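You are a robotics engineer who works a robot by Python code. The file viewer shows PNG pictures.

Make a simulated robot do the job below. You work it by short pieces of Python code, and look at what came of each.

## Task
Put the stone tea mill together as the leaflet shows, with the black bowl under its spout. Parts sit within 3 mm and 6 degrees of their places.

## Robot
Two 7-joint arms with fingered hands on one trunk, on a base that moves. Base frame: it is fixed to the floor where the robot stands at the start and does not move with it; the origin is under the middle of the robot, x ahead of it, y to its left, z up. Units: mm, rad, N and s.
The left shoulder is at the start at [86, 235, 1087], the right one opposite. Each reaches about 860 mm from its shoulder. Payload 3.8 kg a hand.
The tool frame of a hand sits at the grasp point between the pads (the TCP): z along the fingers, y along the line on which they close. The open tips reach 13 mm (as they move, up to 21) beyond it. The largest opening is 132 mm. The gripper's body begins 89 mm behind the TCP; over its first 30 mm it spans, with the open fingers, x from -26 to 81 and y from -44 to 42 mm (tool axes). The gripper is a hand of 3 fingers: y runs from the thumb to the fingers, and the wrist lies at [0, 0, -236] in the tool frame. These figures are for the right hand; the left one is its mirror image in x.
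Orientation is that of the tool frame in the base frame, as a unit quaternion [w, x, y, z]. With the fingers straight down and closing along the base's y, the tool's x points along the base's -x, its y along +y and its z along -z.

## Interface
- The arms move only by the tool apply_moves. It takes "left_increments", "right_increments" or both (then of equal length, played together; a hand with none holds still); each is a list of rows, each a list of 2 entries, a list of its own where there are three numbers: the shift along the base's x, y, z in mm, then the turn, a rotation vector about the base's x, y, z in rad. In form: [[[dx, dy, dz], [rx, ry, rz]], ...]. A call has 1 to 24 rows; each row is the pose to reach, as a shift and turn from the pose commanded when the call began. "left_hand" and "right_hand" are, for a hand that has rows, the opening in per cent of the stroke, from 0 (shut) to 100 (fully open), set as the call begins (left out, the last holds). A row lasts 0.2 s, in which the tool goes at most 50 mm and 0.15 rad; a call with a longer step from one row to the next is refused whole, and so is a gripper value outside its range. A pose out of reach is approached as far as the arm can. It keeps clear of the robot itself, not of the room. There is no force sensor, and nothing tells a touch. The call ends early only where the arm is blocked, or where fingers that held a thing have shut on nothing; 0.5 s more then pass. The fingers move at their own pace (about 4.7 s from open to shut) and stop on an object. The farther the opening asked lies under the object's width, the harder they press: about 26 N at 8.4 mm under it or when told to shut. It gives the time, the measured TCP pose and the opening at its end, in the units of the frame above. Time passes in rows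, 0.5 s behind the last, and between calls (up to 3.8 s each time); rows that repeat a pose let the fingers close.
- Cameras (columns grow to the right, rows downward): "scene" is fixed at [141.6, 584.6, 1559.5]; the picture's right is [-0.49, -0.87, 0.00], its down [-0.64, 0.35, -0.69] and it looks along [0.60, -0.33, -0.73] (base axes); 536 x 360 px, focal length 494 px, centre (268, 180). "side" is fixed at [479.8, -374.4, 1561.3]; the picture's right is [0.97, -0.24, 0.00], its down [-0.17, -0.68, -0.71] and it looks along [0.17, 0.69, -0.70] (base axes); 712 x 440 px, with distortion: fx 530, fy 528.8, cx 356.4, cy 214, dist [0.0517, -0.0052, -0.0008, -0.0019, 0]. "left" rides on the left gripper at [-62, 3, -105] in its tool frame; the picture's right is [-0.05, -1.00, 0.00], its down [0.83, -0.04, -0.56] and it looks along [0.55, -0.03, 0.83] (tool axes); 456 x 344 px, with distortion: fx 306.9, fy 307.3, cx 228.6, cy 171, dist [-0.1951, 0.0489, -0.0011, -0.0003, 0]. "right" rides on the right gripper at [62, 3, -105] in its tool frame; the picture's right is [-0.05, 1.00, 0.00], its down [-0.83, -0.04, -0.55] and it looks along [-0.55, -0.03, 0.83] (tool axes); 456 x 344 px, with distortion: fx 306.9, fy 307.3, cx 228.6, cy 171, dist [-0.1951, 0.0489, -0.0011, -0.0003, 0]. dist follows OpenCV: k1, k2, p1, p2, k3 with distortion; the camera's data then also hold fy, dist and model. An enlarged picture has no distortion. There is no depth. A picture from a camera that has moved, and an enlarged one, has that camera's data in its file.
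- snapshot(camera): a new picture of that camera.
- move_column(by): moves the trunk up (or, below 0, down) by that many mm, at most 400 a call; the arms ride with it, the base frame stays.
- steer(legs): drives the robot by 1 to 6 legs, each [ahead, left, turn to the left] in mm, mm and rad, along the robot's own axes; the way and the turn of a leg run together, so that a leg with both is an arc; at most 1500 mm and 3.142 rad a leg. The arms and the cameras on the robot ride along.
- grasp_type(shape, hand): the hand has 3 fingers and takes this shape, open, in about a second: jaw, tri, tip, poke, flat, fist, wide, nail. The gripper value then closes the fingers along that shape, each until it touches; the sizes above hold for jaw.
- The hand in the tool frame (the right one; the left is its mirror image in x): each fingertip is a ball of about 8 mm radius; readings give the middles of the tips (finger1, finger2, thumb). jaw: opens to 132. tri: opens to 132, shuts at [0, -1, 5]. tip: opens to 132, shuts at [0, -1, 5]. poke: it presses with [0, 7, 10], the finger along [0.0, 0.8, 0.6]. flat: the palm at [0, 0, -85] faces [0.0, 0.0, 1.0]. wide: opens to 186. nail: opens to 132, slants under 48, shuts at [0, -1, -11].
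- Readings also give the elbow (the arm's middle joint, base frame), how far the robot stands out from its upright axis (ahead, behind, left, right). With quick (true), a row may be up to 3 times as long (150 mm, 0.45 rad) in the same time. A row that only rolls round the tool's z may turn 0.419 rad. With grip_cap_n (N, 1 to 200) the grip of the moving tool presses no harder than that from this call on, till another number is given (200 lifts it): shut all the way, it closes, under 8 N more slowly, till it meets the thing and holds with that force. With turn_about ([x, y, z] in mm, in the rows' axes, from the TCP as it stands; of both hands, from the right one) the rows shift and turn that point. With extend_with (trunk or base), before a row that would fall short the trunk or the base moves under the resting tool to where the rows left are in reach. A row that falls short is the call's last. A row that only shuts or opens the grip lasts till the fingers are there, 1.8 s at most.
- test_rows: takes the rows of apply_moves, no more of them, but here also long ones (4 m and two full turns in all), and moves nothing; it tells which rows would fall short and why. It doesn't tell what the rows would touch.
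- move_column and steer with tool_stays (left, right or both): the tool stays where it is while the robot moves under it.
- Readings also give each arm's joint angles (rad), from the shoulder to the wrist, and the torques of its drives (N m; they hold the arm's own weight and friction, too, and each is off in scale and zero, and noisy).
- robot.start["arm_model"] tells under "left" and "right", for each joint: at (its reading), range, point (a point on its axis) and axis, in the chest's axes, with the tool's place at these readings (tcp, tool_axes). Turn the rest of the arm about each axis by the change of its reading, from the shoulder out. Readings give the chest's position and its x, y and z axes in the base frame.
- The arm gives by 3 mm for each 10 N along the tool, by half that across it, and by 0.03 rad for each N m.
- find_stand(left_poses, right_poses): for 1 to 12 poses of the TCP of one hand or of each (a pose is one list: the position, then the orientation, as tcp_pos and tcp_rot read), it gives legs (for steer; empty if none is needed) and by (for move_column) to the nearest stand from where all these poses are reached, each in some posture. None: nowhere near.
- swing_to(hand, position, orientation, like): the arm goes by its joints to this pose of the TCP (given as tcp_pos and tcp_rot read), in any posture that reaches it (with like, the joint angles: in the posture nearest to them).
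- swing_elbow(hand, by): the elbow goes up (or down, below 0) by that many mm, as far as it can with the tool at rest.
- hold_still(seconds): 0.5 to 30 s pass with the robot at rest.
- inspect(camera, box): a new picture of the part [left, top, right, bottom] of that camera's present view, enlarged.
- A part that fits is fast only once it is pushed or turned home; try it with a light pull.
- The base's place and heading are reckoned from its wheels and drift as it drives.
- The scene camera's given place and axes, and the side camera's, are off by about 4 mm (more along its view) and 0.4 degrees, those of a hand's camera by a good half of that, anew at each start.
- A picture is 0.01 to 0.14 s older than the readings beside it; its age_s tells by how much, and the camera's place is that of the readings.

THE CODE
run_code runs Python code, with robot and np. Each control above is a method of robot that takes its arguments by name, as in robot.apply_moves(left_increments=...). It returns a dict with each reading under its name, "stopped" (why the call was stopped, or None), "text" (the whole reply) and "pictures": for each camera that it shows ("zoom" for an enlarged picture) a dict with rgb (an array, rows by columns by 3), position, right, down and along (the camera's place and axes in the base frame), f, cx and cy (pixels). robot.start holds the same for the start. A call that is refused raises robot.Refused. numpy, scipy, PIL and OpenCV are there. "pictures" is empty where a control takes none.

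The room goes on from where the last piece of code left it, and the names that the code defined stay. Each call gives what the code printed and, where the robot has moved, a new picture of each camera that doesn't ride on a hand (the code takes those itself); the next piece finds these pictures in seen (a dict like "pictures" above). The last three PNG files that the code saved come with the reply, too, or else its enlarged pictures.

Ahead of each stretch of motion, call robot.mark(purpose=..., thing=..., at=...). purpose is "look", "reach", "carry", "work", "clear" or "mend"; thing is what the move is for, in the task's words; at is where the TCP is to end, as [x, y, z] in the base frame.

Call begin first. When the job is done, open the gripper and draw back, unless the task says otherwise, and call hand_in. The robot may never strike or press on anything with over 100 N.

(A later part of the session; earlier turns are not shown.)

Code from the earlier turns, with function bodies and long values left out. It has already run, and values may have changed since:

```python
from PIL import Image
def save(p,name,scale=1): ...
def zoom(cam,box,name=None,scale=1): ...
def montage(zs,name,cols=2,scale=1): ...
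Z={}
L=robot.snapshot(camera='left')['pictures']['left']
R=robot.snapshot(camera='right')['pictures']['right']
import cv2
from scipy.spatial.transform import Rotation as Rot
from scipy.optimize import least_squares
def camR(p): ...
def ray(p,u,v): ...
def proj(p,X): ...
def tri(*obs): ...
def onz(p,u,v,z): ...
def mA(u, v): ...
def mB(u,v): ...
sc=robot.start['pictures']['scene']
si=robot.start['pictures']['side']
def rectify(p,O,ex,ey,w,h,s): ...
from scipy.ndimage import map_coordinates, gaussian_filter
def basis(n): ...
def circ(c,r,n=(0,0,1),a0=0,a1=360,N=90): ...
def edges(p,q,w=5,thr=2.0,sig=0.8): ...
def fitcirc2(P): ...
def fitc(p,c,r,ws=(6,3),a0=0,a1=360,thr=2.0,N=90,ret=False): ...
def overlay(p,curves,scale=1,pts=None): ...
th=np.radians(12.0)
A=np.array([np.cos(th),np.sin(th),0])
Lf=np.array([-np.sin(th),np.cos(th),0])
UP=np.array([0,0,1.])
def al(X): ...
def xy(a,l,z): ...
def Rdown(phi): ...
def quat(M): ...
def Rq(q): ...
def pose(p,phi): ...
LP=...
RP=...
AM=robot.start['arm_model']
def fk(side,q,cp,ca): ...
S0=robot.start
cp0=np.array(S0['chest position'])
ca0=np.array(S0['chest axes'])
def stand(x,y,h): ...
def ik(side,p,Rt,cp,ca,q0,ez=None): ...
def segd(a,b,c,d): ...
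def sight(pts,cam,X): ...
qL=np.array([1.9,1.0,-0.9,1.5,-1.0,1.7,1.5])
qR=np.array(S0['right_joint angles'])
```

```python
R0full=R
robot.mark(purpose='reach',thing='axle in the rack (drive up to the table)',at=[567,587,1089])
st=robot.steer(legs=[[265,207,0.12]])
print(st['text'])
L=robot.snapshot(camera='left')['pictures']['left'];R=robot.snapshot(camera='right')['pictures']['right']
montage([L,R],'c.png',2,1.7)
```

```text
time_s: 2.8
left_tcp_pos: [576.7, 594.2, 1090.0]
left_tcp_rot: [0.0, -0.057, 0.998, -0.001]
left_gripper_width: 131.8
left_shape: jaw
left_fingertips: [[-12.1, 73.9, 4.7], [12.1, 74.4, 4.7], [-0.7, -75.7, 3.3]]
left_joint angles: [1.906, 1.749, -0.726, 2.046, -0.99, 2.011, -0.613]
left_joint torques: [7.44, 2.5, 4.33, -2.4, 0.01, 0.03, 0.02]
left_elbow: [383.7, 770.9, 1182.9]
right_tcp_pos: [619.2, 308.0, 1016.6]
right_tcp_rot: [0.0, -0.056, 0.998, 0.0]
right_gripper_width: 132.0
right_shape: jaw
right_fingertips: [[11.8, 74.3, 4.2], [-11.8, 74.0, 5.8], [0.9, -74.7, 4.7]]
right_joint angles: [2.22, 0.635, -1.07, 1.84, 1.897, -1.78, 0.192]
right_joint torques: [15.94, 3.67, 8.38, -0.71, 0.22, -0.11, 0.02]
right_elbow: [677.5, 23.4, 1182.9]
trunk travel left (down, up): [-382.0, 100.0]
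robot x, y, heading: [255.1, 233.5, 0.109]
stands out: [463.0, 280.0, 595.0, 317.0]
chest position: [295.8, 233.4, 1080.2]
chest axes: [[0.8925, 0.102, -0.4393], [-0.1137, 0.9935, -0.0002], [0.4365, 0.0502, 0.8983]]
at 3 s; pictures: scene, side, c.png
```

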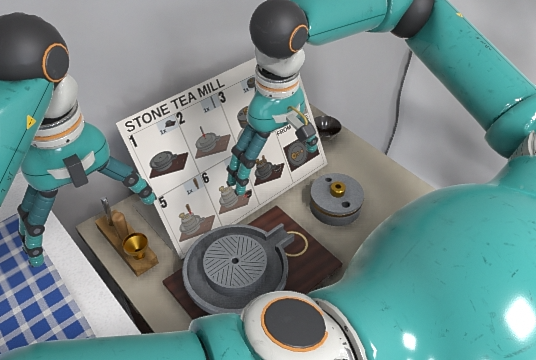

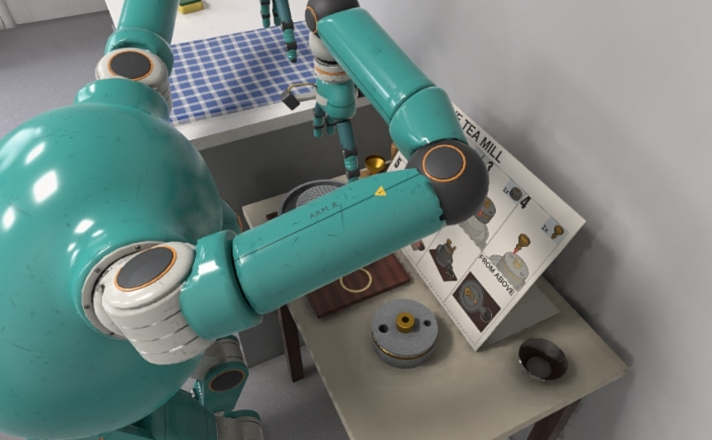

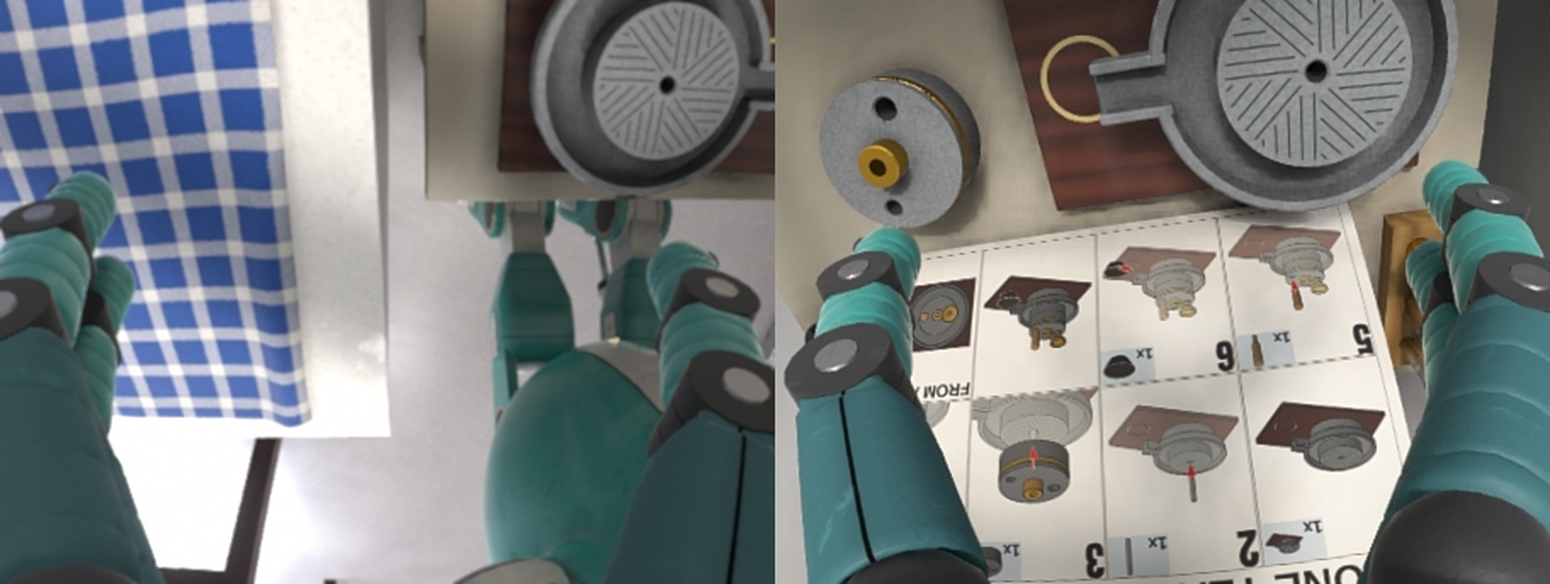

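```python
st1=st
def zs_(cam,box,key):
    z=zoom(cam,box);z['cam']=cam;z['st']=st;Z[key]=z;return z
for k in Z:
    Z[k]['cam']={'sc':'scene','si':'side','r':'right'}[k.split('_')[0]];Z[k]['st']=S0
zs_('left',[330,0,456,110],'l1_top');zs_('right',[245,0,385,110],'r1_top');zs_('right',[15,30,135,140],'r1_run');zs_('right',[145,10,240,85],'r1_ring')
montage([Z[k] for k in ['l1_top','r1_top','r1_run','r1_ring']],'a.png',2,1.7)
zs_('scene',[300,168,370,230],'sc1_run');zs_('scene',[215,140,275,200],'sc1_rf');zs_('scene',[5,210,65,270],'sc1_lf');zs_('scene',[110,160,170,220],'sc1_lt');zs_('scene',[275,100,335,160],'sc1_rt');zs_('scene',[0,100,170,270],'sc1_lh')
montage([Z[k] for k in ['sc1_run','sc1_rf','sc1_lf','sc1_lt','sc1_rt','sc1_lh']],'b.png',3,1)
zs_('side',[300,110,380,185],'si1_rf');zs_('side',[240,0,320,74],'si1_lf');zs_('side',[265,50,385,190],'si1_rh')
def tips(s,side): return np.array(s[side+'_tcp_pos'])+np.array(s[side+'_fingertips'])@Rq(s[side+'_tcp_rot']).T
def balls(p,T,r=8): return [circ(t,r,t-np.array(p['position']),N=30) for t in T]
montage([overlay(Z[k],balls(Z[k],np.vstack([tips(st,'left'),tips(st,'right')]))) for k in ['si1_rf','si1_lf','sc1_rf','sc1_lf','sc1_lt','si1_rh']],'c.png',2,1)
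```

```text
at 3 s; pictures: a.png, b.png, c.png
```

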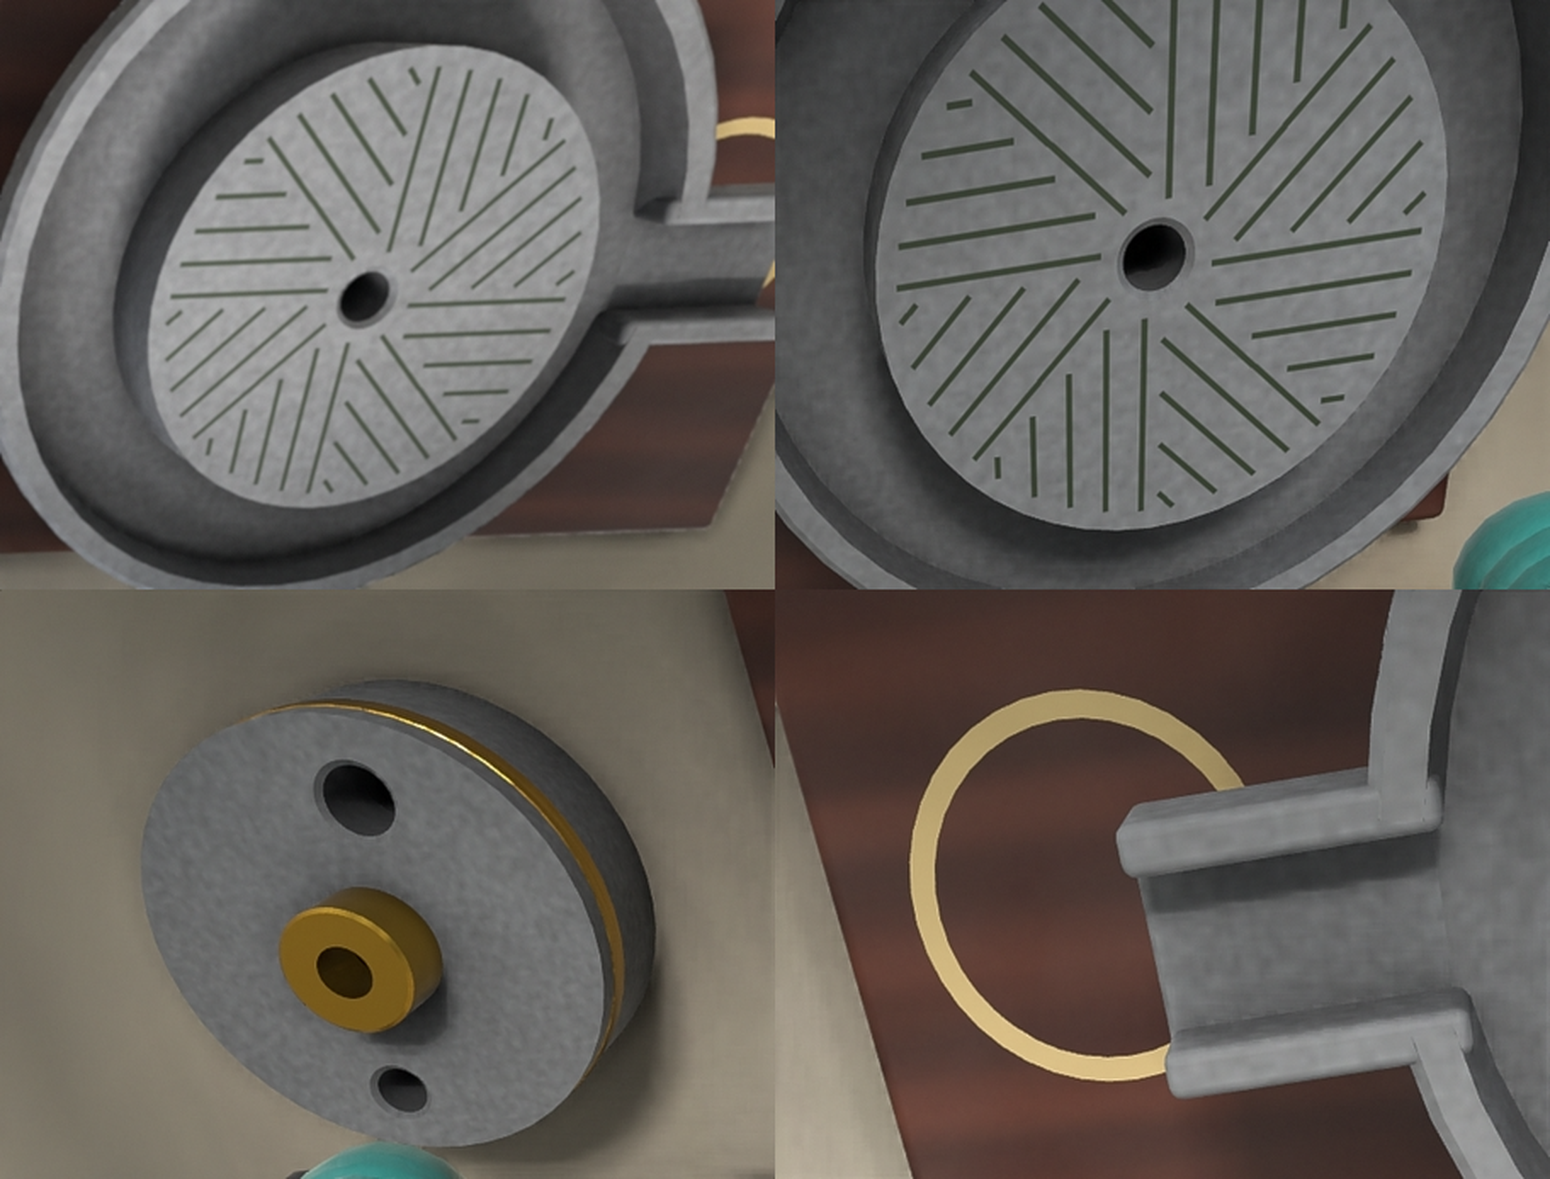

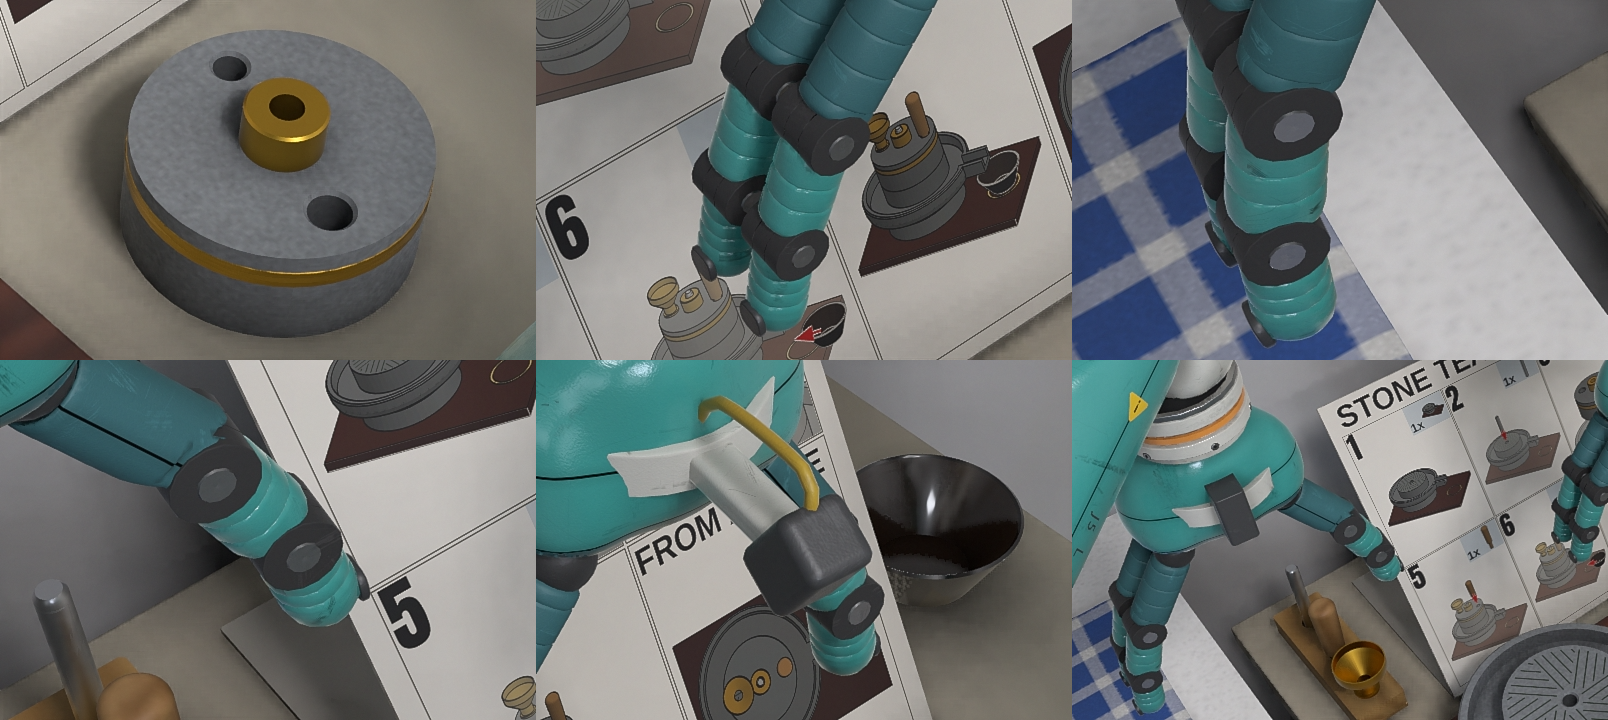

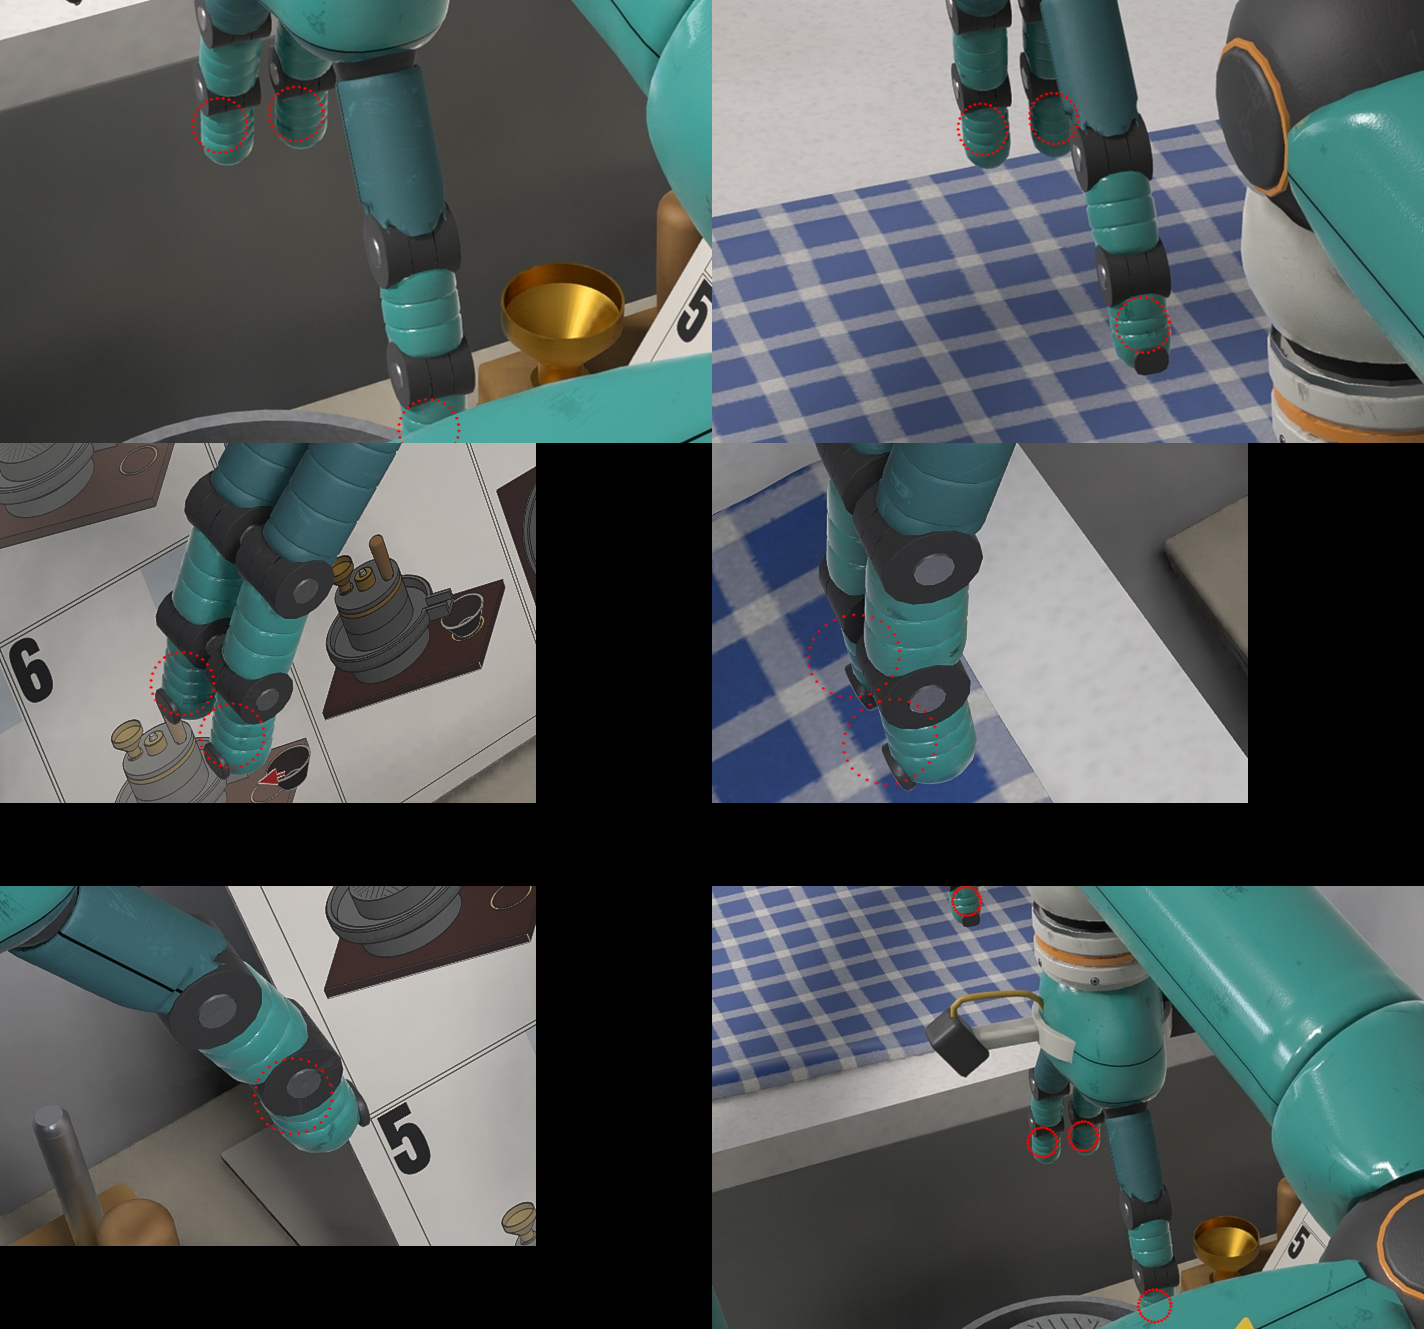

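```python
for k,uv in [('l1_top',(367/1.7,297/1.7)),('r1_top',(1157/1.7-456,254/1.7))]:
    for z in [824,828]: print(k,z,fitc(Z[k],onz(Z[k],*uv,z),56.5,(10,4,2)))
for k,uv in [('r1_run',(378/1.7,935/1.7-347)),('sc1_run',(281,141))]:
    for z in [771,775]: print(k,z,fitc(Z[k],onz(Z[k],*uv,z),56.5,(6,3,2)))
print(Z['r1_run']['rgb'].shape)
for z in [743,747]: print(fitc(Z['r1_ring'],onz(Z['r1_ring'],1093/1.7-456,886/1.7-347,z),31,(5,2)))
zs_('left',[0,85,110,195],'l1_f');zs_('left',[350,125,456,225],'l1_t');zs_('right',[350,80,456,190],'r1_f');zs_('right',[5,115,115,215],'r1_t')
montage([overlay(Z[k],balls(Z[k],tips(st,Z[k]['cam'])),1.7) for k in ['l1_f','l1_t','r1_f','r1_t']],'a.png',2,1)
ims=[rectify(Z[k],c+[-62,62,0],np.array([1.,0,0]),np.array([0,-1.,0]),124,124,5) for k,c in [('sc_top',np.array([606.6,393.62,824])),('si_top',np.array([606.63,392.87,824]))]]
Image.fromarray(np.hstack(ims)).save('b.png')
```

```text
l1_top 824 (array([605.26, 389.37, 824.  ]), np.float64(57.95), np.float64(0.01), 90)
l1_top 828 (array([605.62, 391.67, 828.  ]), np.float64(57.33), np.float64(0.01), 90)
r1_top 824 (array([604.68, 393.06, 824.  ]), np.float64(56.0), np.float64(0.01), 70)
r1_top 828 (array([604.05, 391.87, 828.  ]), np.float64(55.25), np.float64(0.01), 70)
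r1_run 771 (array([685.08, 110.7 , 771.  ]), np.float64(56.77), np.float64(0.24), 26)
r1_run 775 (array([686.03, 112.61, 775.  ]), np.float64(56.24), np.float64(0.01), 88)
sc1_run 771 (array([690.1 , 110.47, 771.  ]), np.float64(56.64), np.float64(0.16), 87)
sc1_run 775 (array([687.28, 112.9 , 775.  ]), np.float64(56.34), np.float64(0.16), 87)
(347, 456, 3)
(array([634.59, 252.84, 743.  ]), np.float64(30.79), np.float64(0.02), 71)
(array([633.76, 253.38, 747.  ]), np.float64(30.45), np.float64(0.04), 69)
at 3 s; pictures: a.png, b.png
```

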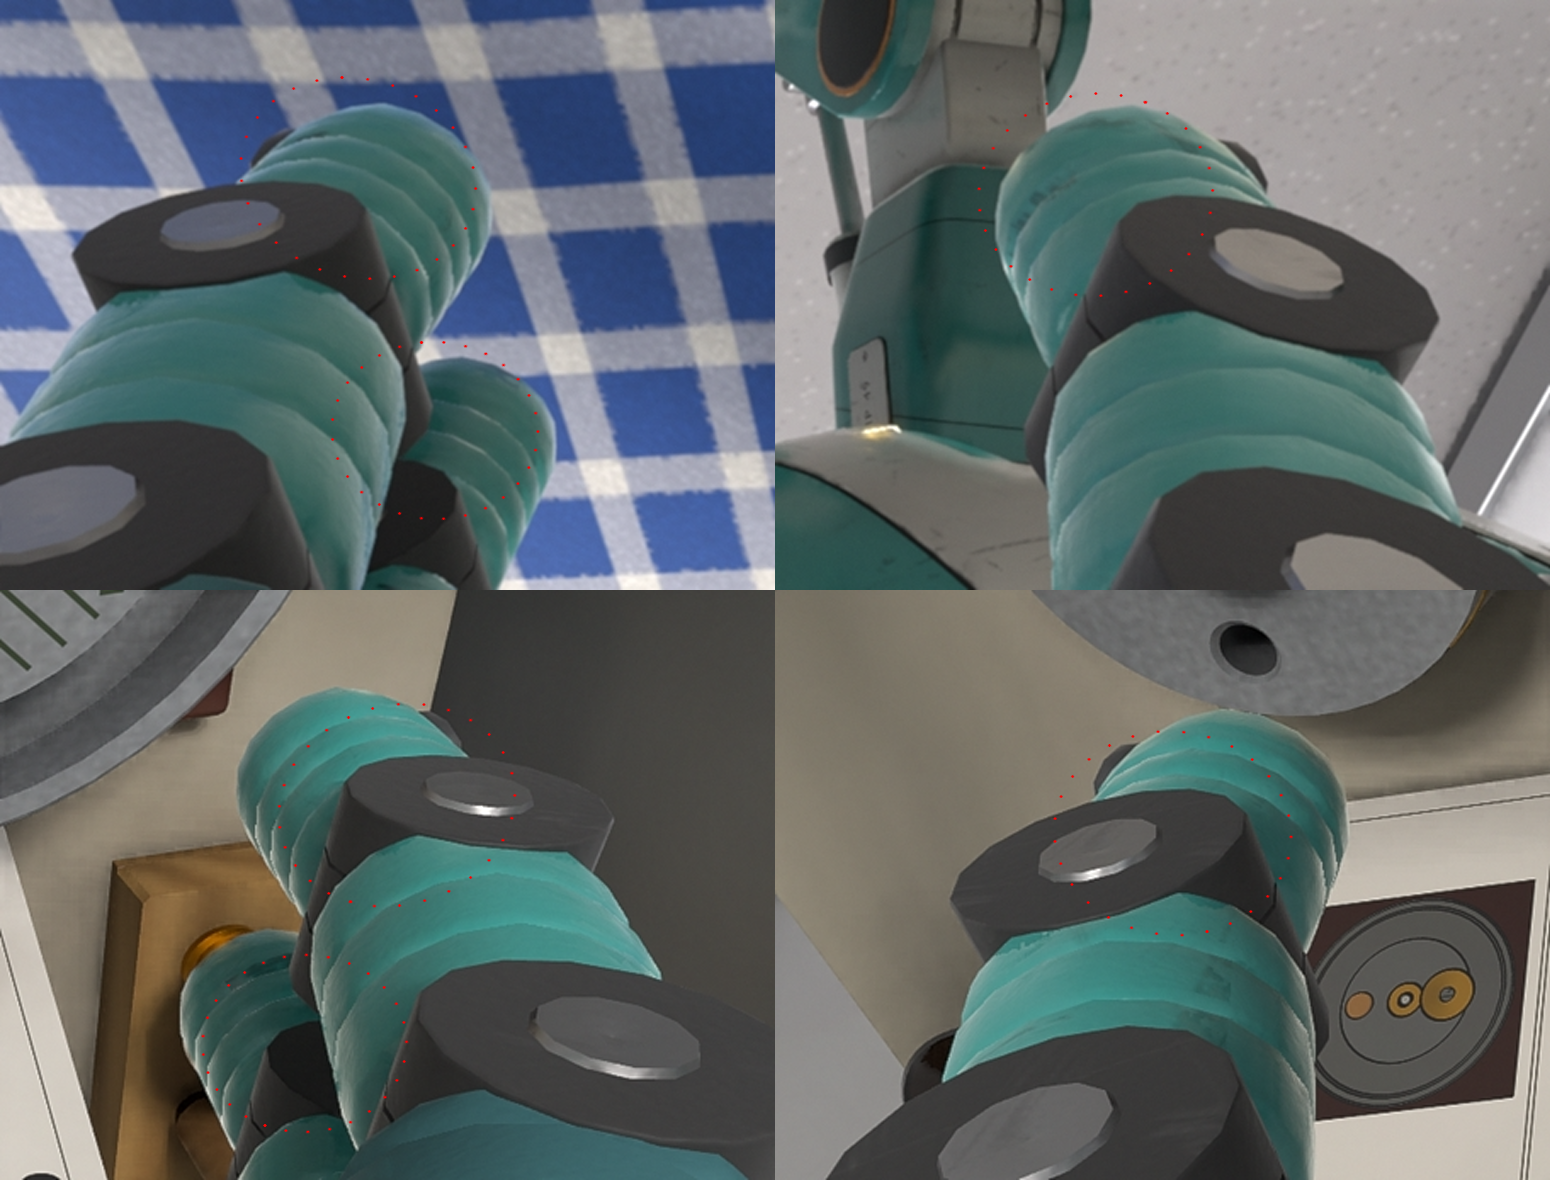

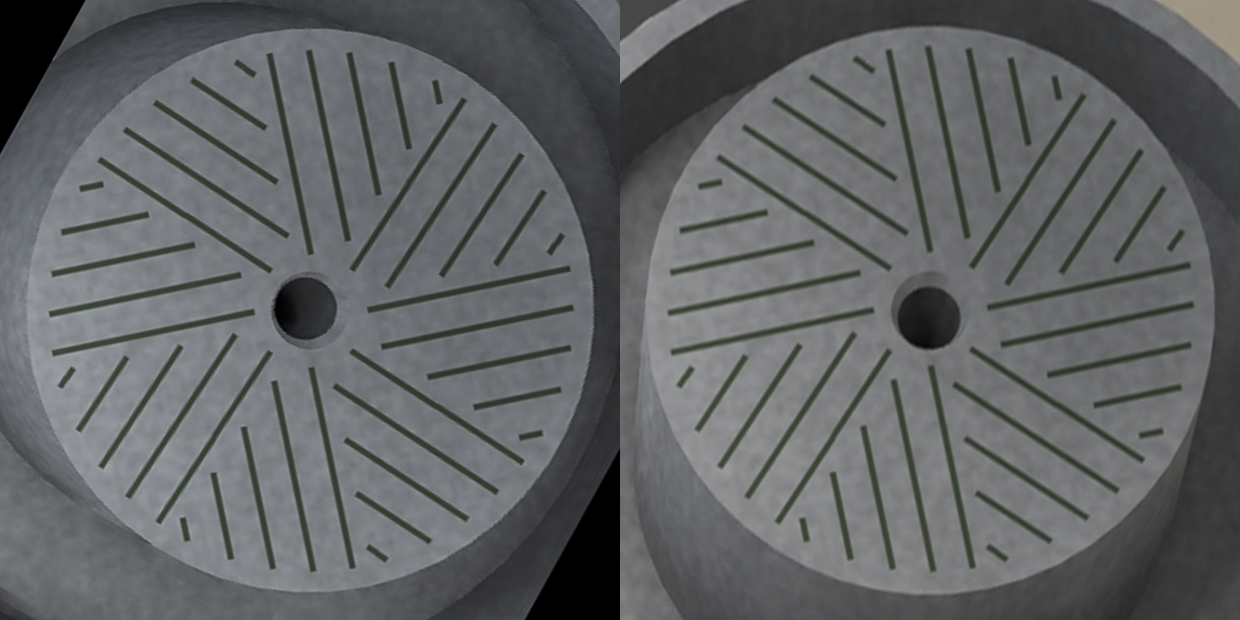

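```python
def edges(p,q,w=5,thr=2.0,sig=0.8):
    im=gaussian_filter(p['rgb'].astype(float),(sig,sig,0))
    t=np.gradient(q,axis=0);t/=np.linalg.norm(t,axis=1)[:,None];n=np.c_[t[:,1],-t[:,0]]
    s=np.arange(-w-1,w+1.01,.25);out=[]
    H,W=im.shape[:2]
    for qi,ni in zip(q,n):
        P=qi+np.outer(s,ni)
        if P[:,0].min()<1 or P[:,1].min()<1 or P[:,0].max()>W-2 or P[:,1].max()>H-2: continue
        pr=np.stack([map_coordinates(im[...,c],[P[:,1],P[:,0]],order=1) for c in range(3)],1)
        g=np.linalg.norm(gaussian_filter(np.gradient(pr,.25,axis=0),(2.5,0)),axis=1)
        k=4+g[4:-4].argmax()
        if g[k]>thr and g[k]>=g[k-1] and g[k]>=g[k+1]:
            d=0.5*(g[k-1]-g[k+1])/(g[k-1]-2*g[k]+g[k+1]-1e-9);out.append(qi+(s[k]+.25*d)*ni)
    return np.array(out).reshape(-1,2)
PAR={};PRI={};OBS=[]
def par(n,v,s):
    if n not in PAR:
        PAR[n]=np.atleast_1d(np.array(v,float));PRI[n]=(PAR[n].copy(),np.broadcast_to(np.array(s,float),PAR[n].shape).copy())
for c in ['scene','side']: par(c,np.zeros(6),[6,6,8,.008,.008,.008])
for c in ['left','right']: par(c,np.zeros(6),[2,2,3,.004,.004,.004])
def pkey(p): return 'pose_%s_%.1f_%.1f_%.1f'%(p['cam'],*p['position'])
def cor(p,P=None):
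    P=P or PAR;d=P[p['cam']];R_=p.setdefault('R0',camR(p));pos=np.array(p['position'])+R_.T@d[:3];R2=cv2.Rodrigues(d[3:])[0]@R_
    if p['cam'] in('left','right') and pkey(p) in P:
        e=P[pkey(p)];pos=pos+e[:3];R2=R2@cv2.Rodrigues(e[3:])[0].T
    q={k:v for k,v in p.items() if k!='R0'};q.update(position=pos,right=R2[0],down=R2[1],along=R2[2],R=R2);return q
def rays(c,E):
    d=np.c_[(E[:,0]-c['cx'])/c['f'],(E[:,1]-c['cy'])/c['f'],np.ones(len(E))]@c['R'];return d/np.linalg.norm(d,axis=1)[:,None]
def addobs(key,kind,deps,fn,E,sig,tag=''):
    p=Z[key];deps=list(deps)+[p['cam']]
    if p['cam'] in('left','right'):
        par(pkey(p),np.zeros(6),[8,8,1,.002,.002,.01] if p['st'] is S0 else [.5,.5,.5,.002,.002,.002]);deps.append(pkey(p))
    OBS[:]=[o for o in OBS if not(o['key']==key and o['tag']==tag)]
    OBS.append(dict(key=key,kind=kind,deps=deps,fn=fn,E=np.atleast_2d(np.array(E,float)),sig=sig,tag=tag))
def resid(o,P):
    c=cor(Z[o['key']],P);d=rays(c,o['E']);pos=c['position']
    if o['kind']=='circ':
        C,r=o['fn'](P);t=(C[2]-pos[2])/d[:,2];X=pos+d*t[:,None];return (np.linalg.norm(X[:,:2]-C[:2],axis=1)-r)/o['sig']
    if o['kind']=='pts':
        X=np.atleast_2d(o['fn'](P));v=(X-pos)@c['R'].T;dd=d@c['R'].T;return ((v[:,:2]-dd[:,:2]/dd[:,2:]*v[:,2:])/o['sig']).ravel()
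    if o['kind']=='ball':
        C,r=o['fn'](P);return (np.linalg.norm(np.cross(C-pos,d),axis=1)-r)/o['sig']
    if o['kind']=='cyl':
        C,u,r=o['fn'](P);n=np.cross(d,u);n/=np.linalg.norm(n,axis=1)[:,None];return (np.abs(n@(C-pos))-r)/o['sig']
    if o['kind']=='circn':
        C,u,r=o['fn'](P);t=((C-pos)@u)/(d@u);X=pos+d*t[:,None];return (np.linalg.norm(X-C,axis=1)-r)/o['sig']
SD={}
def solve(it=12,show=True,free=None):
    names=[n for n in PAR if free is None or n in free];off={};n=0
    for k in names: off[k]=n;n+=len(PAR[k])
    for i in range(it):
        H=np.zeros((n,n));g=np.zeros(n)
        for k in names:
            s=slice(off[k],off[k]+len(PAR[k]));w=1/PRI[k][1]**2;H[s,s]+=np.diag(w);g[s]+=w*(PAR[k]-PRI[k][0])
        for o in OBS:
            dp=[k for k in o['deps'] if k in off]
            if not dp: continue
            r=resid(o,PAR);J=[];idx=[]
            for k in dp:
                for j in range(len(PAR[k])):
                    h=min(PRI[k][1][j],1)*1e-3;PAR[k][j]+=h;J.append((resid(o,PAR)-r)/h);PAR[k][j]-=h;idx.append(off[k]+j)
            J=np.array(J).T;sc_=max(1.0 if o['kind']=='pts' else 0.5,3*np.median(np.abs(r)));w=1/(1+(r/sc_)**2)
            H[np.ix_(idx,idx)]+=J.T@(J*w[:,None]);g[idx]+=J.T@(w*r)
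        dx=-np.linalg.solve(H,g)
        for k in names: PAR[k]+=dx[off[k]:off[k]+len(PAR[k])]
    C=np.sqrt(np.diag(np.linalg.inv(H)))
    for k in names: SD[k]=C[off[k]:off[k]+len(PAR[k])]
    if show: report()
def report(names=None,keys=None):
    for k in (names or PAR):
        m=np.array([1,1,1,1e3,1e3,1e3]) if (k in('scene','side','left','right') or k.startswith('pose')) else 1
        print(k,PAR[k]*m,'+-',SD.get(k,0)*m)
    print(' '.join(f"{o['key']}/{o['tag']}:{np.median(np.abs(resid(o,PAR)))*o['sig']:.2f}({len(o['E'])})" for o in OBS if keys is None or any(o['key'].startswith(x) for x in keys)))
def addcirc(key,name,c0,r0,ws=(6,3,2),sig=0.5,fn=None,deps=None,**kw):
    c,r,e=fitc(cor(Z[key]),c0,r0,ws,ret=True,**kw)
    if fn is None:
        par(name,[*c,r],[30,30,30,5]);fn=lambda P:(P[name][:3],P[name][3]);deps=[name]
    addobs(key,'circ',deps,fn,e,sig,name);return c,r
def dashes(P):
    a=np.radians(P['dash'][1]+45*np.arange(8));return P['top'][:3]+P['dash'][0]*np.c_[np.cos(a),np.sin(a),0*a]+[0,0,P['dash'][2]]
par('dash',[51,14.9,0.1],[2,3,.1])
def adddash(key,c0,skip=()):
    p=cor(Z[key]);a=np.radians(PAR['dash'][1]+45*np.arange(8));ids=[];E=[]
    for i in range(8):
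        if i in skip: continue
        X=c0[0]+PAR['dash'][0]*c0[1]/56.6*np.array([np.cos(a[i]),np.sin(a[i]),0]);ok=True
        for rep in range(3):
            q=proj(p,circ(X,3.5,N=12))
            if q.min()<0 or q[:,0].max()>p['rgb'].shape[1]-1 or q[:,1].max()>p['rgb'].shape[0]-1: ok=False;break
            im=rectify(p,X+[-3.2,-3.2,0],np.array([1.,0,0]),np.array([0,1.,0]),6.5,6.5,10)[...,2].astype(float)
            yy,xx=np.mgrid[:im.shape[0],:im.shape[1]]/10-3.2;m=xx**2+yy**2<3.0**2
            bg=np.median(im[m]);w=np.clip(bg*0.85-im,0,None)*m
            area=((im<bg*0.7)&m).sum()/100
            if w.sum()==0: ok=False;break
            X=X+[(w*xx).sum()/w.sum(),(w*yy).sum()/w.sum(),0]
        if ok and 2<area<8: ids.append(i);E.append(proj(p,X)[0])
    if ids: addobs(key,'pts',['top','dash'],lambda P:dashes(P)[ids],E,0.12,'dash')
    return ids
for k,uv,z in [('sc_top',(316/1.2,201/1.2),824),('si_top',mB(1275,247),824),('l1_top',(367/1.7,297/1.7),830),('r1_top',(1157/1.7-456,254/1.7),822)]:
    c=addcirc(k,'top',onz(Z[k],*uv,z),56.5,(10,4,2));print(k,adddash(k,c))
for k,c0 in [('sc_base',[637.5,252.8,743]),('si_base',[636.4,252.36,743]),('r1_ring',[634.6,252.84,743])]:
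    addcirc(k,'ring',c0,30.9,(2,1.5));par('ringr',26.6,1);addcirc(k,'ringi',c0,26.6,(2,1.5),fn=lambda P:(P['ring'][:3],P['ringr'][0]),deps=['ring','ringr'])
addcirc('si_run','run',[689.44,111.67,770],57.2,(2,2));addcirc('sc1_run','run',[690.1,110.47,771],56.64,(2,2));addcirc('r1_run','run',[686.03,112.61,775],56.24,(2,2))
for k,uv in [('si_run',mB(1283,186)),('sc1_run',(287,107)),('r1_run',(344/1.7,972/1.7-347)),('r_run',mB(282,815))]:
    print(k,addcirc(k,'bore',onz(Z[k],*uv,792),6.4,(3,2),N=40))
for k,uv in [('si_run',mB(1145,242)),('sc1_run',(330,213)),('r1_run',(360/1.7,800/1.7-347)),('r_run',mB(290,702))]:
    print(k,addcirc(k,'hbig',onz(Z[k],*uv,770),7.8,(3,2),N=40))
for k,uv in [('si_run',mB(1419,208)),('sc1_run',(229,68)),('r1_run',(403/1.7,1090/1.7-347))]:
    print(k,addcirc(k,'hsmall',onz(Z[k],*uv,770),6.4,(3,2),N=40))
addcirc('si_rack','fun',[752.65,533.08,796],22.87,(2,2));addcirc('sc_rack','fun',[751.82,533.95,796],23.37,(2,2))
solve()
def showobs(keys,name,cols=3,scale=1,curves=()):
    montage([overlay(cor(Z[k]),curves,scale,np.vstack([o['E'] for o in OBS if o['key']==k]+[np.zeros((1,2))])) for k in keys],name,cols)
showobs(['si_run','sc1_run','r1_run','r_run','si_rack','sc_rack'],'a.png',2,1.2)
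```

```text
sc_top [0, 1, 2, 3, 4, 5, 6, 7]
si_top [0, 1, 2, 3, 4, 5, 6, 7]
l1_top [0, 1, 2, 3, 4, 5, 6, 7]
r1_top [0, 1, 2, 5, 6, 7]
si_run (array([688.31, 109.24, 792.  ]), np.float64(6.57586576172734))
sc1_run (array([687.7 , 112.24, 792.  ]), np.float64(6.50038018702438))
r1_run (array([686.36, 112.25, 792.  ]), np.float64(6.5113433923648145))
r_run (array([677.49, 107.5 , 792.  ]), np.float64(6.4119205648594635))
si_run (array([652.12, 114.55, 770.  ]), np.float64(8.435894400461931))
sc1_run (array([652.96, 114.81, 770.  ]), np.float64(8.395781910852921))
r1_run (array([650.66, 114.48, 770.  ]), np.float64(8.382803543991509))
r_run (array([643.95, 111.74, 770.  ]), np.float64(8.364388959595084))
si_run (array([729.9 , 106.42, 770.  ]), np.float64(6.531046004782964))
sc1_run (array([730.37, 106.34, 770.  ]), np.float64(6.501237191874649))
r1_run (array([727.92, 106.49, 770.  ]), np.float64(6.513048427329646))
scene [-6.12 -4.11 -5.38  4.07 -6.63  5.71] +- [2.02 1.88 3.62 1.15 1.94 1.93]
side [ 0.45 -0.81  4.55 -0.81  2.67 -0.96] +- [2.63 2.34 4.75 1.08 1.99 1.89]
left [ 0.   -0.8   6.54 -3.47  0.26  1.56] +- [1.65 1.64 1.82 2.44 2.51 2.64]
right [-0.64  1.65 -3.84  1.15 -1.49 -2.76] +- [1.52 1.57 1.77 1.91 2.21 2.47]
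dash [50.52 15.34  0.24] +- [0.27 0.14 0.06]
top [604.8  394.19 825.5   56.63] +- [1.58 1.44 2.52 0.3 ]
pose_left_638.2_602.6_1195.2 [-0.06 -0.01 -0.18  0.41 -0.81  0.29] +- [0.49 0.5  0.5  1.84 1.84 1.86]
pose_right_557.6_304.6_1120.8 [ 0.01 -0.05  0.08  0.45  0.32 -0.37] +- [0.49 0.49 0.48 1.77 1.68 1.83]
ring [634.16 253.06 746.43  30.89] +- [1.66 1.69 2.84 0.17]
ringr [26.58] +- [0.15]
run [686.13 111.38 776.07  56.62] +- [1.84 2.19 2.72 0.3 ]
bore [686.15 111.38 793.97   6.52] +- [1.84 2.19 2.64 0.05]
pose_right_305.9_40.5_1121.0 [ 4.98  3.34  0.27  0.19 -0.59  0.15] +- [2.02 2.6  0.88 1.96 1.78 5.03]
hbig [649.59 115.22 774.49   8.38] +- [1.78 2.17 2.72 0.06]
hsmall [726.64 107.1  774.55   6.49] +- [1.93 2.23 2.73 0.06]
fun [750.35 535.46 796.27  23.03] +- [1.91 1.64 2.67 0.13]
sc_top/top:0.05(90) sc_top/dash:0.02(8) si_top/top:0.05(90) si_top/dash:0.05(8) l1_top/top:0.04(90) l1_top/dash:0.04(8) r1_top/top:0.04(70) r1_top/dash:0.06(6) sc_base/ring:0.09(70) sc_base/ringi:0.12(67) si_base/ring:0.05(90) si_base/ringi:0.03(90) r1_ring/ring:0.09(70) r1_ring/ringi:0.10(69) si_run/run:0.04(84) sc1_run/run:0.04(89) r1_run/run:0.05(90) si_run/bore:0.02(40) sc1_run/bore:0.02(40) r1_run/bore:0.02(40) r_run/bore:0.04(40) si_run/hbig:0.04(40) sc1_run/hbig:0.04(40) r1_run/hbig:0.04(40) r_run/hbig:0.05(40) si_run/hsmall:0.02(40) sc1_run/hsmall:0.05(40) r1_run/hsmall:0.05(40) si_rack/fun:0.27(78) sc_rack/fun:0.36(89)
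at 3 s; pictures: a.png
```

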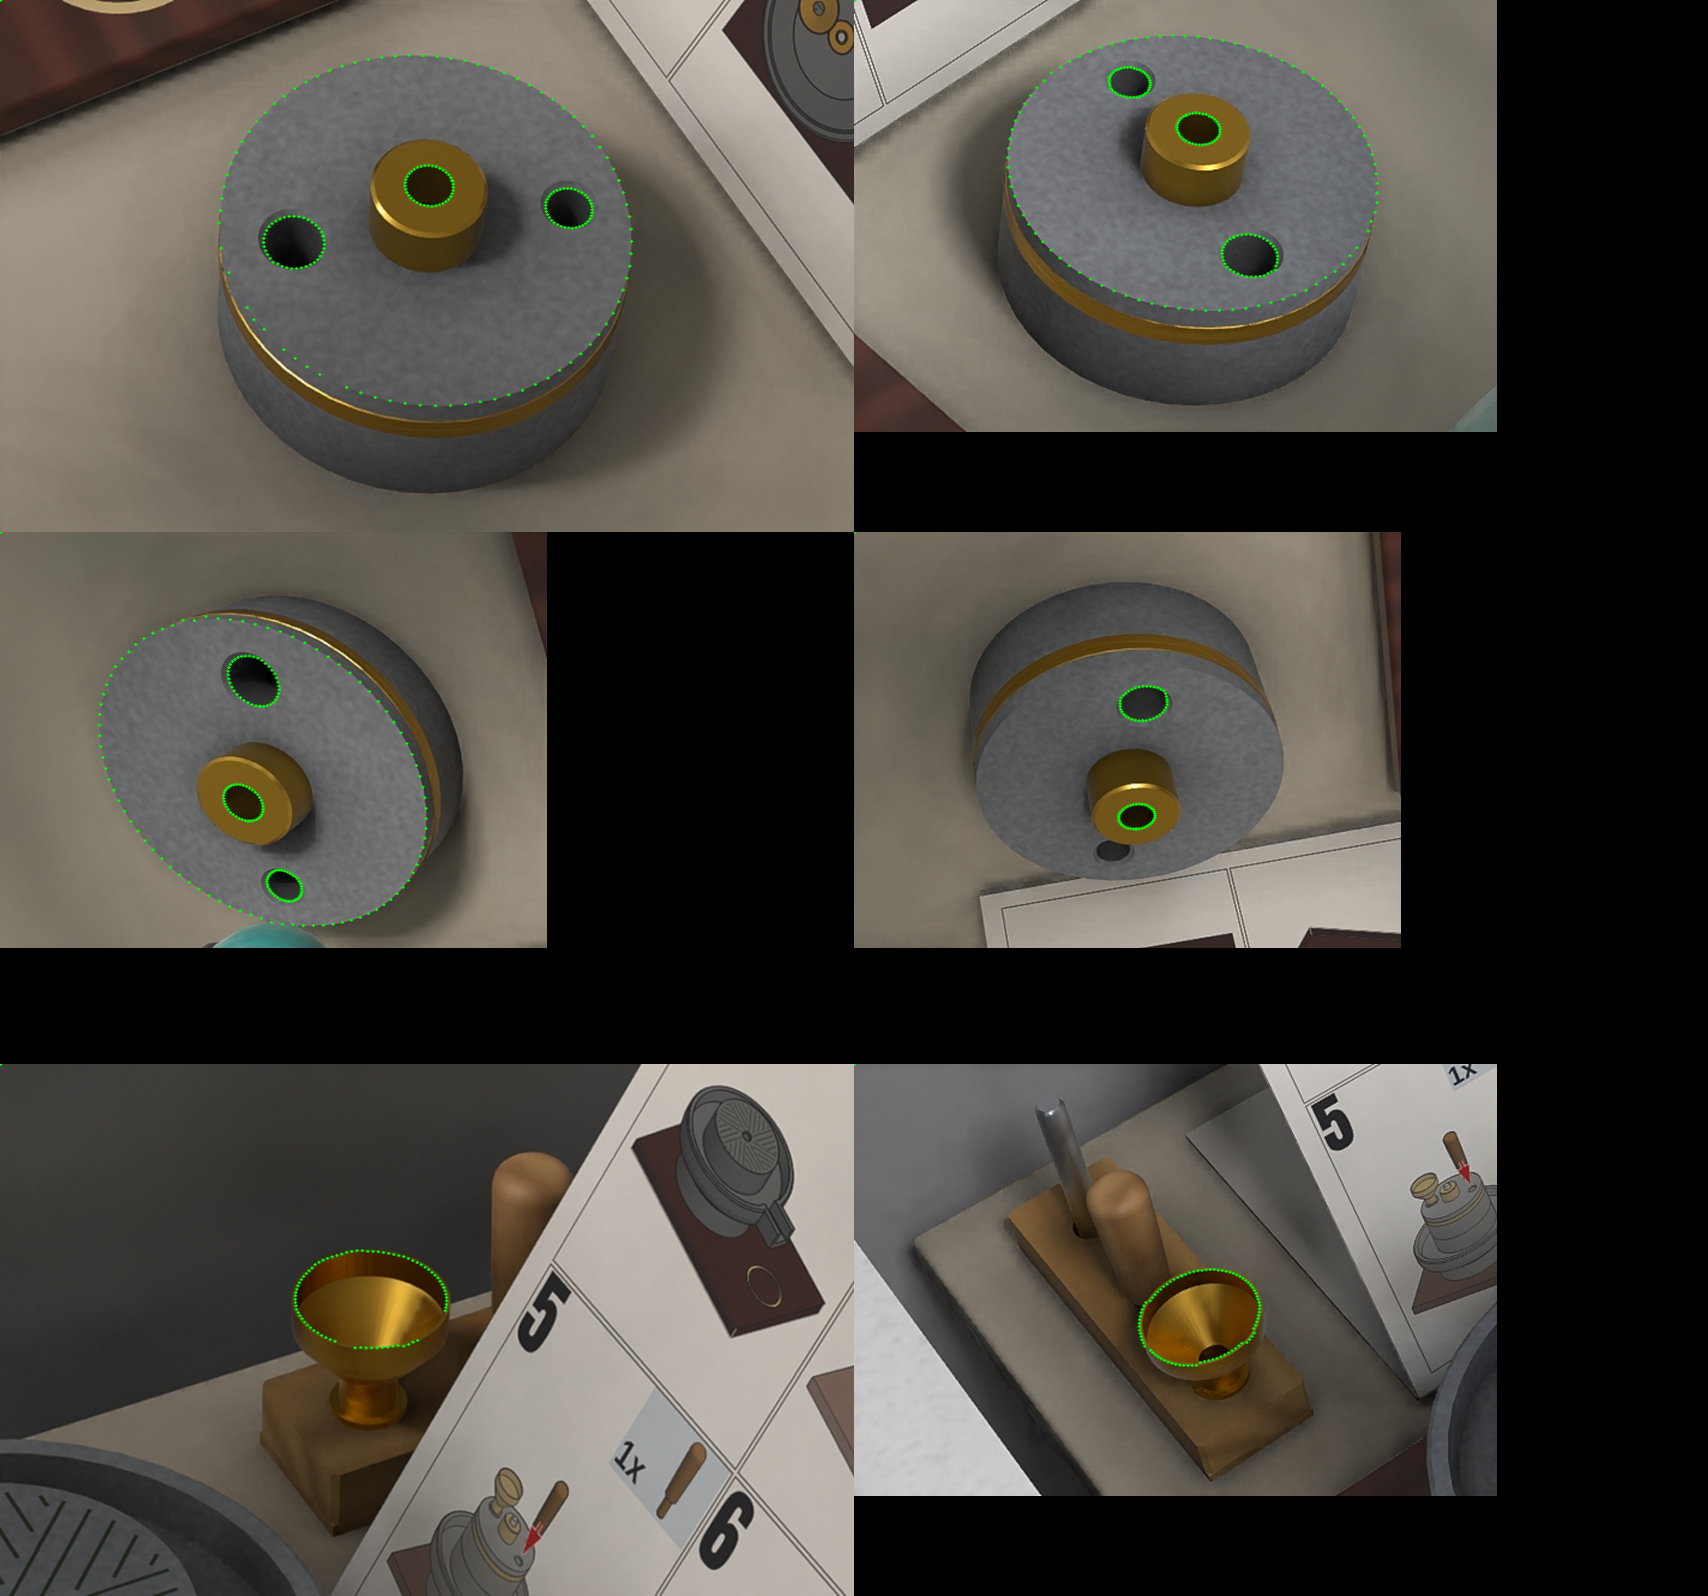

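```python
par('tipoff',[0,0,7.8],[1.5,1.5,.5])
def tipfn(key,side,i):
    s=Z[key]['st'];ft=np.array(s[side+'_fingertips'][i]);nm='tip_%s_%d_%.0f'%(side,i,s[side+'_gripper_width'])
    x0=[[-12,12,0],[12,-12,0]][side=='right'][i]
    par(nm,[x0,ft[1],ft[2]],[.2,.4,.5]);Rt=Rq(s[side+'_tcp_rot']);t=np.array(s[side+'_tcp_pos'])
    hk=[k for k in Z if Z[k]['cam']==side and Z[k]['st'] is s][0];pk=pkey(Z[hk]);cp=np.array(Z[hk]['position'])
    par(pk,np.zeros(6),[.5,.5,.5,.002,.002,.002])
    def fn(P):
        X=t+Rt@(P[nm]+[0,P['tipoff'][0]*(1 if i<2 else -1),P['tipoff'][1]]);e=P[pk]
        return X+e[:3]+np.cross(e[3:],X-cp),P['tipoff'][2]
    return fn,[nm,'tipoff']+([pk] if Z[key]['cam']!=side else [])
def addball(key,side,i,poly,w=3):
    from scipy.interpolate import splprep,splev
    poly=np.array(poly,float);tck,_=splprep(poly.T,s=0,k=min(3,len(poly)-1));q=np.array(splev(np.linspace(0,1,14),tck)).T
    e=edges(Z[key],q,w);fn,deps=tipfn(key,side,i);addobs(key,'ball',deps,fn,e,0.8,f'{side}{i}')
def m17(P,ox=0,oy=0): return np.array(P)/1.7-[ox*456,oy*347]
addball('l1_f','left',0,m17([(335,113),(385,103),(440,121),(478,160),(492,205)]))
addball('l1_f','left',1,m17([(440,360),(490,362),(535,390),(555,435)]))
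addball('l1_t','left',2,m17([(995,215),(1012,160),(1060,120),(1120,106),(1165,115)],1))
addball('r1_f','right',0,m17([(238,785),(250,740),(290,703),(340,688),(385,694)],0,1))
addball('r1_f','right',1,m17([(180,1020),(190,975),(220,943),(260,930)],0,1))
addball('r1_t','right',2,m17([(1190,716),(1240,710),(1295,728),(1335,770),(1349,810)],1,1))
addball('si1_rf','right',0,[(200,138),(207,156),(227,165),(247,156),(254,138)],2)
addball('si1_rf','right',1,[(274,122),(281,140),(301,149),(320,140),(327,122)],2)
addball('si1_lf','left',1,np.array([(964,145),(970,161),(987,168),(1004,161),(1010,145)])-[712,0],2)
addball('si1_lf','left',0,np.array([(1032,135),(1038,150),(1055,157),(1068,152)])-[712,0],2)
addball('sc1_rf','right',0,np.array([(768,331),(782,332),(798,322),(807,304)])-[536,0],2)
addball('sc1_lf','left',1,np.array([(1280,338),(1300,339),(1323,327),(1334,303)])-[1072,0],2)
addball('sc1_lt','left',2,np.array([(290,613),(310,626),(335,624),(353,608)])-[0,360],2)
addball('sc1_rt','right',2,np.array([(816,657),(832,672),(853,674),(872,660)])-[536,360],2)
solve()
showobs(['l1_f','l1_t','r1_f','r1_t','si1_rf','si1_lf','sc1_rf','sc1_lf','sc1_lt'],'a.png',3,0.8)
```

```text
scene [ -6.94  -5.32 -11.26   4.11  -7.11   4.68] +- [1.13 1.16 2.03 0.97 1.41 1.34]
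side [ 0.16 -1.22 -2.4  -0.67  1.38 -1.65] +- [1.71 1.47 2.69 1.   1.49 1.29]
left [-1.65 -1.76  2.58 -2.44  0.7  -0.42] +- [0.5  0.73 1.09 2.08 1.98 1.91]
right [-0.84  2.33 -5.51  1.13 -1.33 -2.7 ] +- [0.46 0.71 1.03 1.8  1.96 1.81]
dash [50.88 15.26  0.24] +- [0.14 0.1  0.06]
top [605.6  394.8  825.37  57.03] +- [0.49 0.52 1.42 0.15]
pose_left_638.2_602.6_1195.2 [-0.49 -0.12 -0.35  1.52  0.31 -0.12] +- [0.44 0.48 0.43 1.69 1.75 1.7 ]
pose_right_557.6_304.6_1120.8 [ 0.46  0.06  0.19  1.07 -0.48 -1.6 ] +- [0.43 0.47 0.42 1.69 1.63 1.67]
ring [635.02 252.67 745.7   31.1 ] +- [0.64 0.75 1.56 0.09]
ringr [26.76] +- [0.08]
run [687.17 109.95 775.55  57.01] +- [0.82 1.07 1.52 0.16]
bore [687.16 109.95 793.59   6.57] +- [0.81 1.07 1.49 0.04]
pose_right_305.9_40.5_1121.0 [ 3.75  2.13  0.33  0.2  -0.69 -0.96] +- [1.67 2.4  0.88 1.96 1.76 4.96]
hbig [650.36 113.86 773.96   8.44] +- [0.79 1.05 1.52 0.05]
hsmall [727.95 105.59 774.03   6.53] +- [0.87 1.1  1.53 0.05]
fun [752.4  536.91 795.89  23.2 ] +- [0.69 0.62 1.51 0.08]
tipoff [-0.45  1.47  7.76] +- [0.33 1.14 0.21]
tip_left_0_132 [-11.8   73.96   4.4 ] +- [0.18 0.36 0.37]
tip_left_1_132 [11.83 74.13  4.4 ] +- [0.17 0.35 0.35]
tip_left_2_132 [  0.06 -75.6    4.13] +- [0.18 0.37 0.39]
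tip_right_0_132 [11.82 74.1   4.45] +- [0.18 0.33 0.38]
tip_right_1_132 [-11.96  74.37   5.34] +- [0.18 0.34 0.41]
tip_right_2_132 [  0.07 -74.82   4.85] +- [0.19 0.37 0.43]
sc_top/top:0.04(90) sc_top/dash:0.02(8) si_top/top:0.05(90) si_top/dash:0.06(8) l1_top/top:0.05(90) l1_top/dash:0.05(8) r1_top/top:0.04(70) r1_top/dash:0.06(6) sc_base/ring:0.09(70) sc_base/ringi:0.11(67) si_base/ring:0.05(90) si_base/ringi:0.04(90) r1_ring/ring:0.09(70) r1_ring/ringi:0.10(69) si_run/run:0.04(84) sc1_run/run:0.04(89) r1_run/run:0.04(90) si_run/bore:0.02(40) sc1_run/bore:0.02(40) r1_run/bore:0.02(40) r_run/bore:0.04(40) si_run/hbig:0.04(40) sc1_run/hbig:0.03(40) r1_run/hbig:0.04(40) r_run/hbig:0.05(40) si_run/hsmall:0.02(40) sc1_run/hsmall:0.04(40) r1_run/hsmall:0.05(40) si_rack/fun:0.27(78) sc_rack/fun:0.36(89) l1_f/left0:0.26(12) l1_f/left1:0.18(14) l1_t/left2:0.13(14) r1_f/right0:0.14(14) r1_f/right1:0.10(14) r1_t/right2:0.11(12) si1_rf/right0:0.33(14) si1_rf/right1:0.32(7) si1_lf/left1:0.11(14) si1_lf/left0:0.18(13) sc1_rf/right0:0.14(13) sc1_lf/left1:0.19(13) sc1_lt/left2:0.26(13) sc1_rt/right2:0.12(10)
at 3 s; pictures: a.png
```

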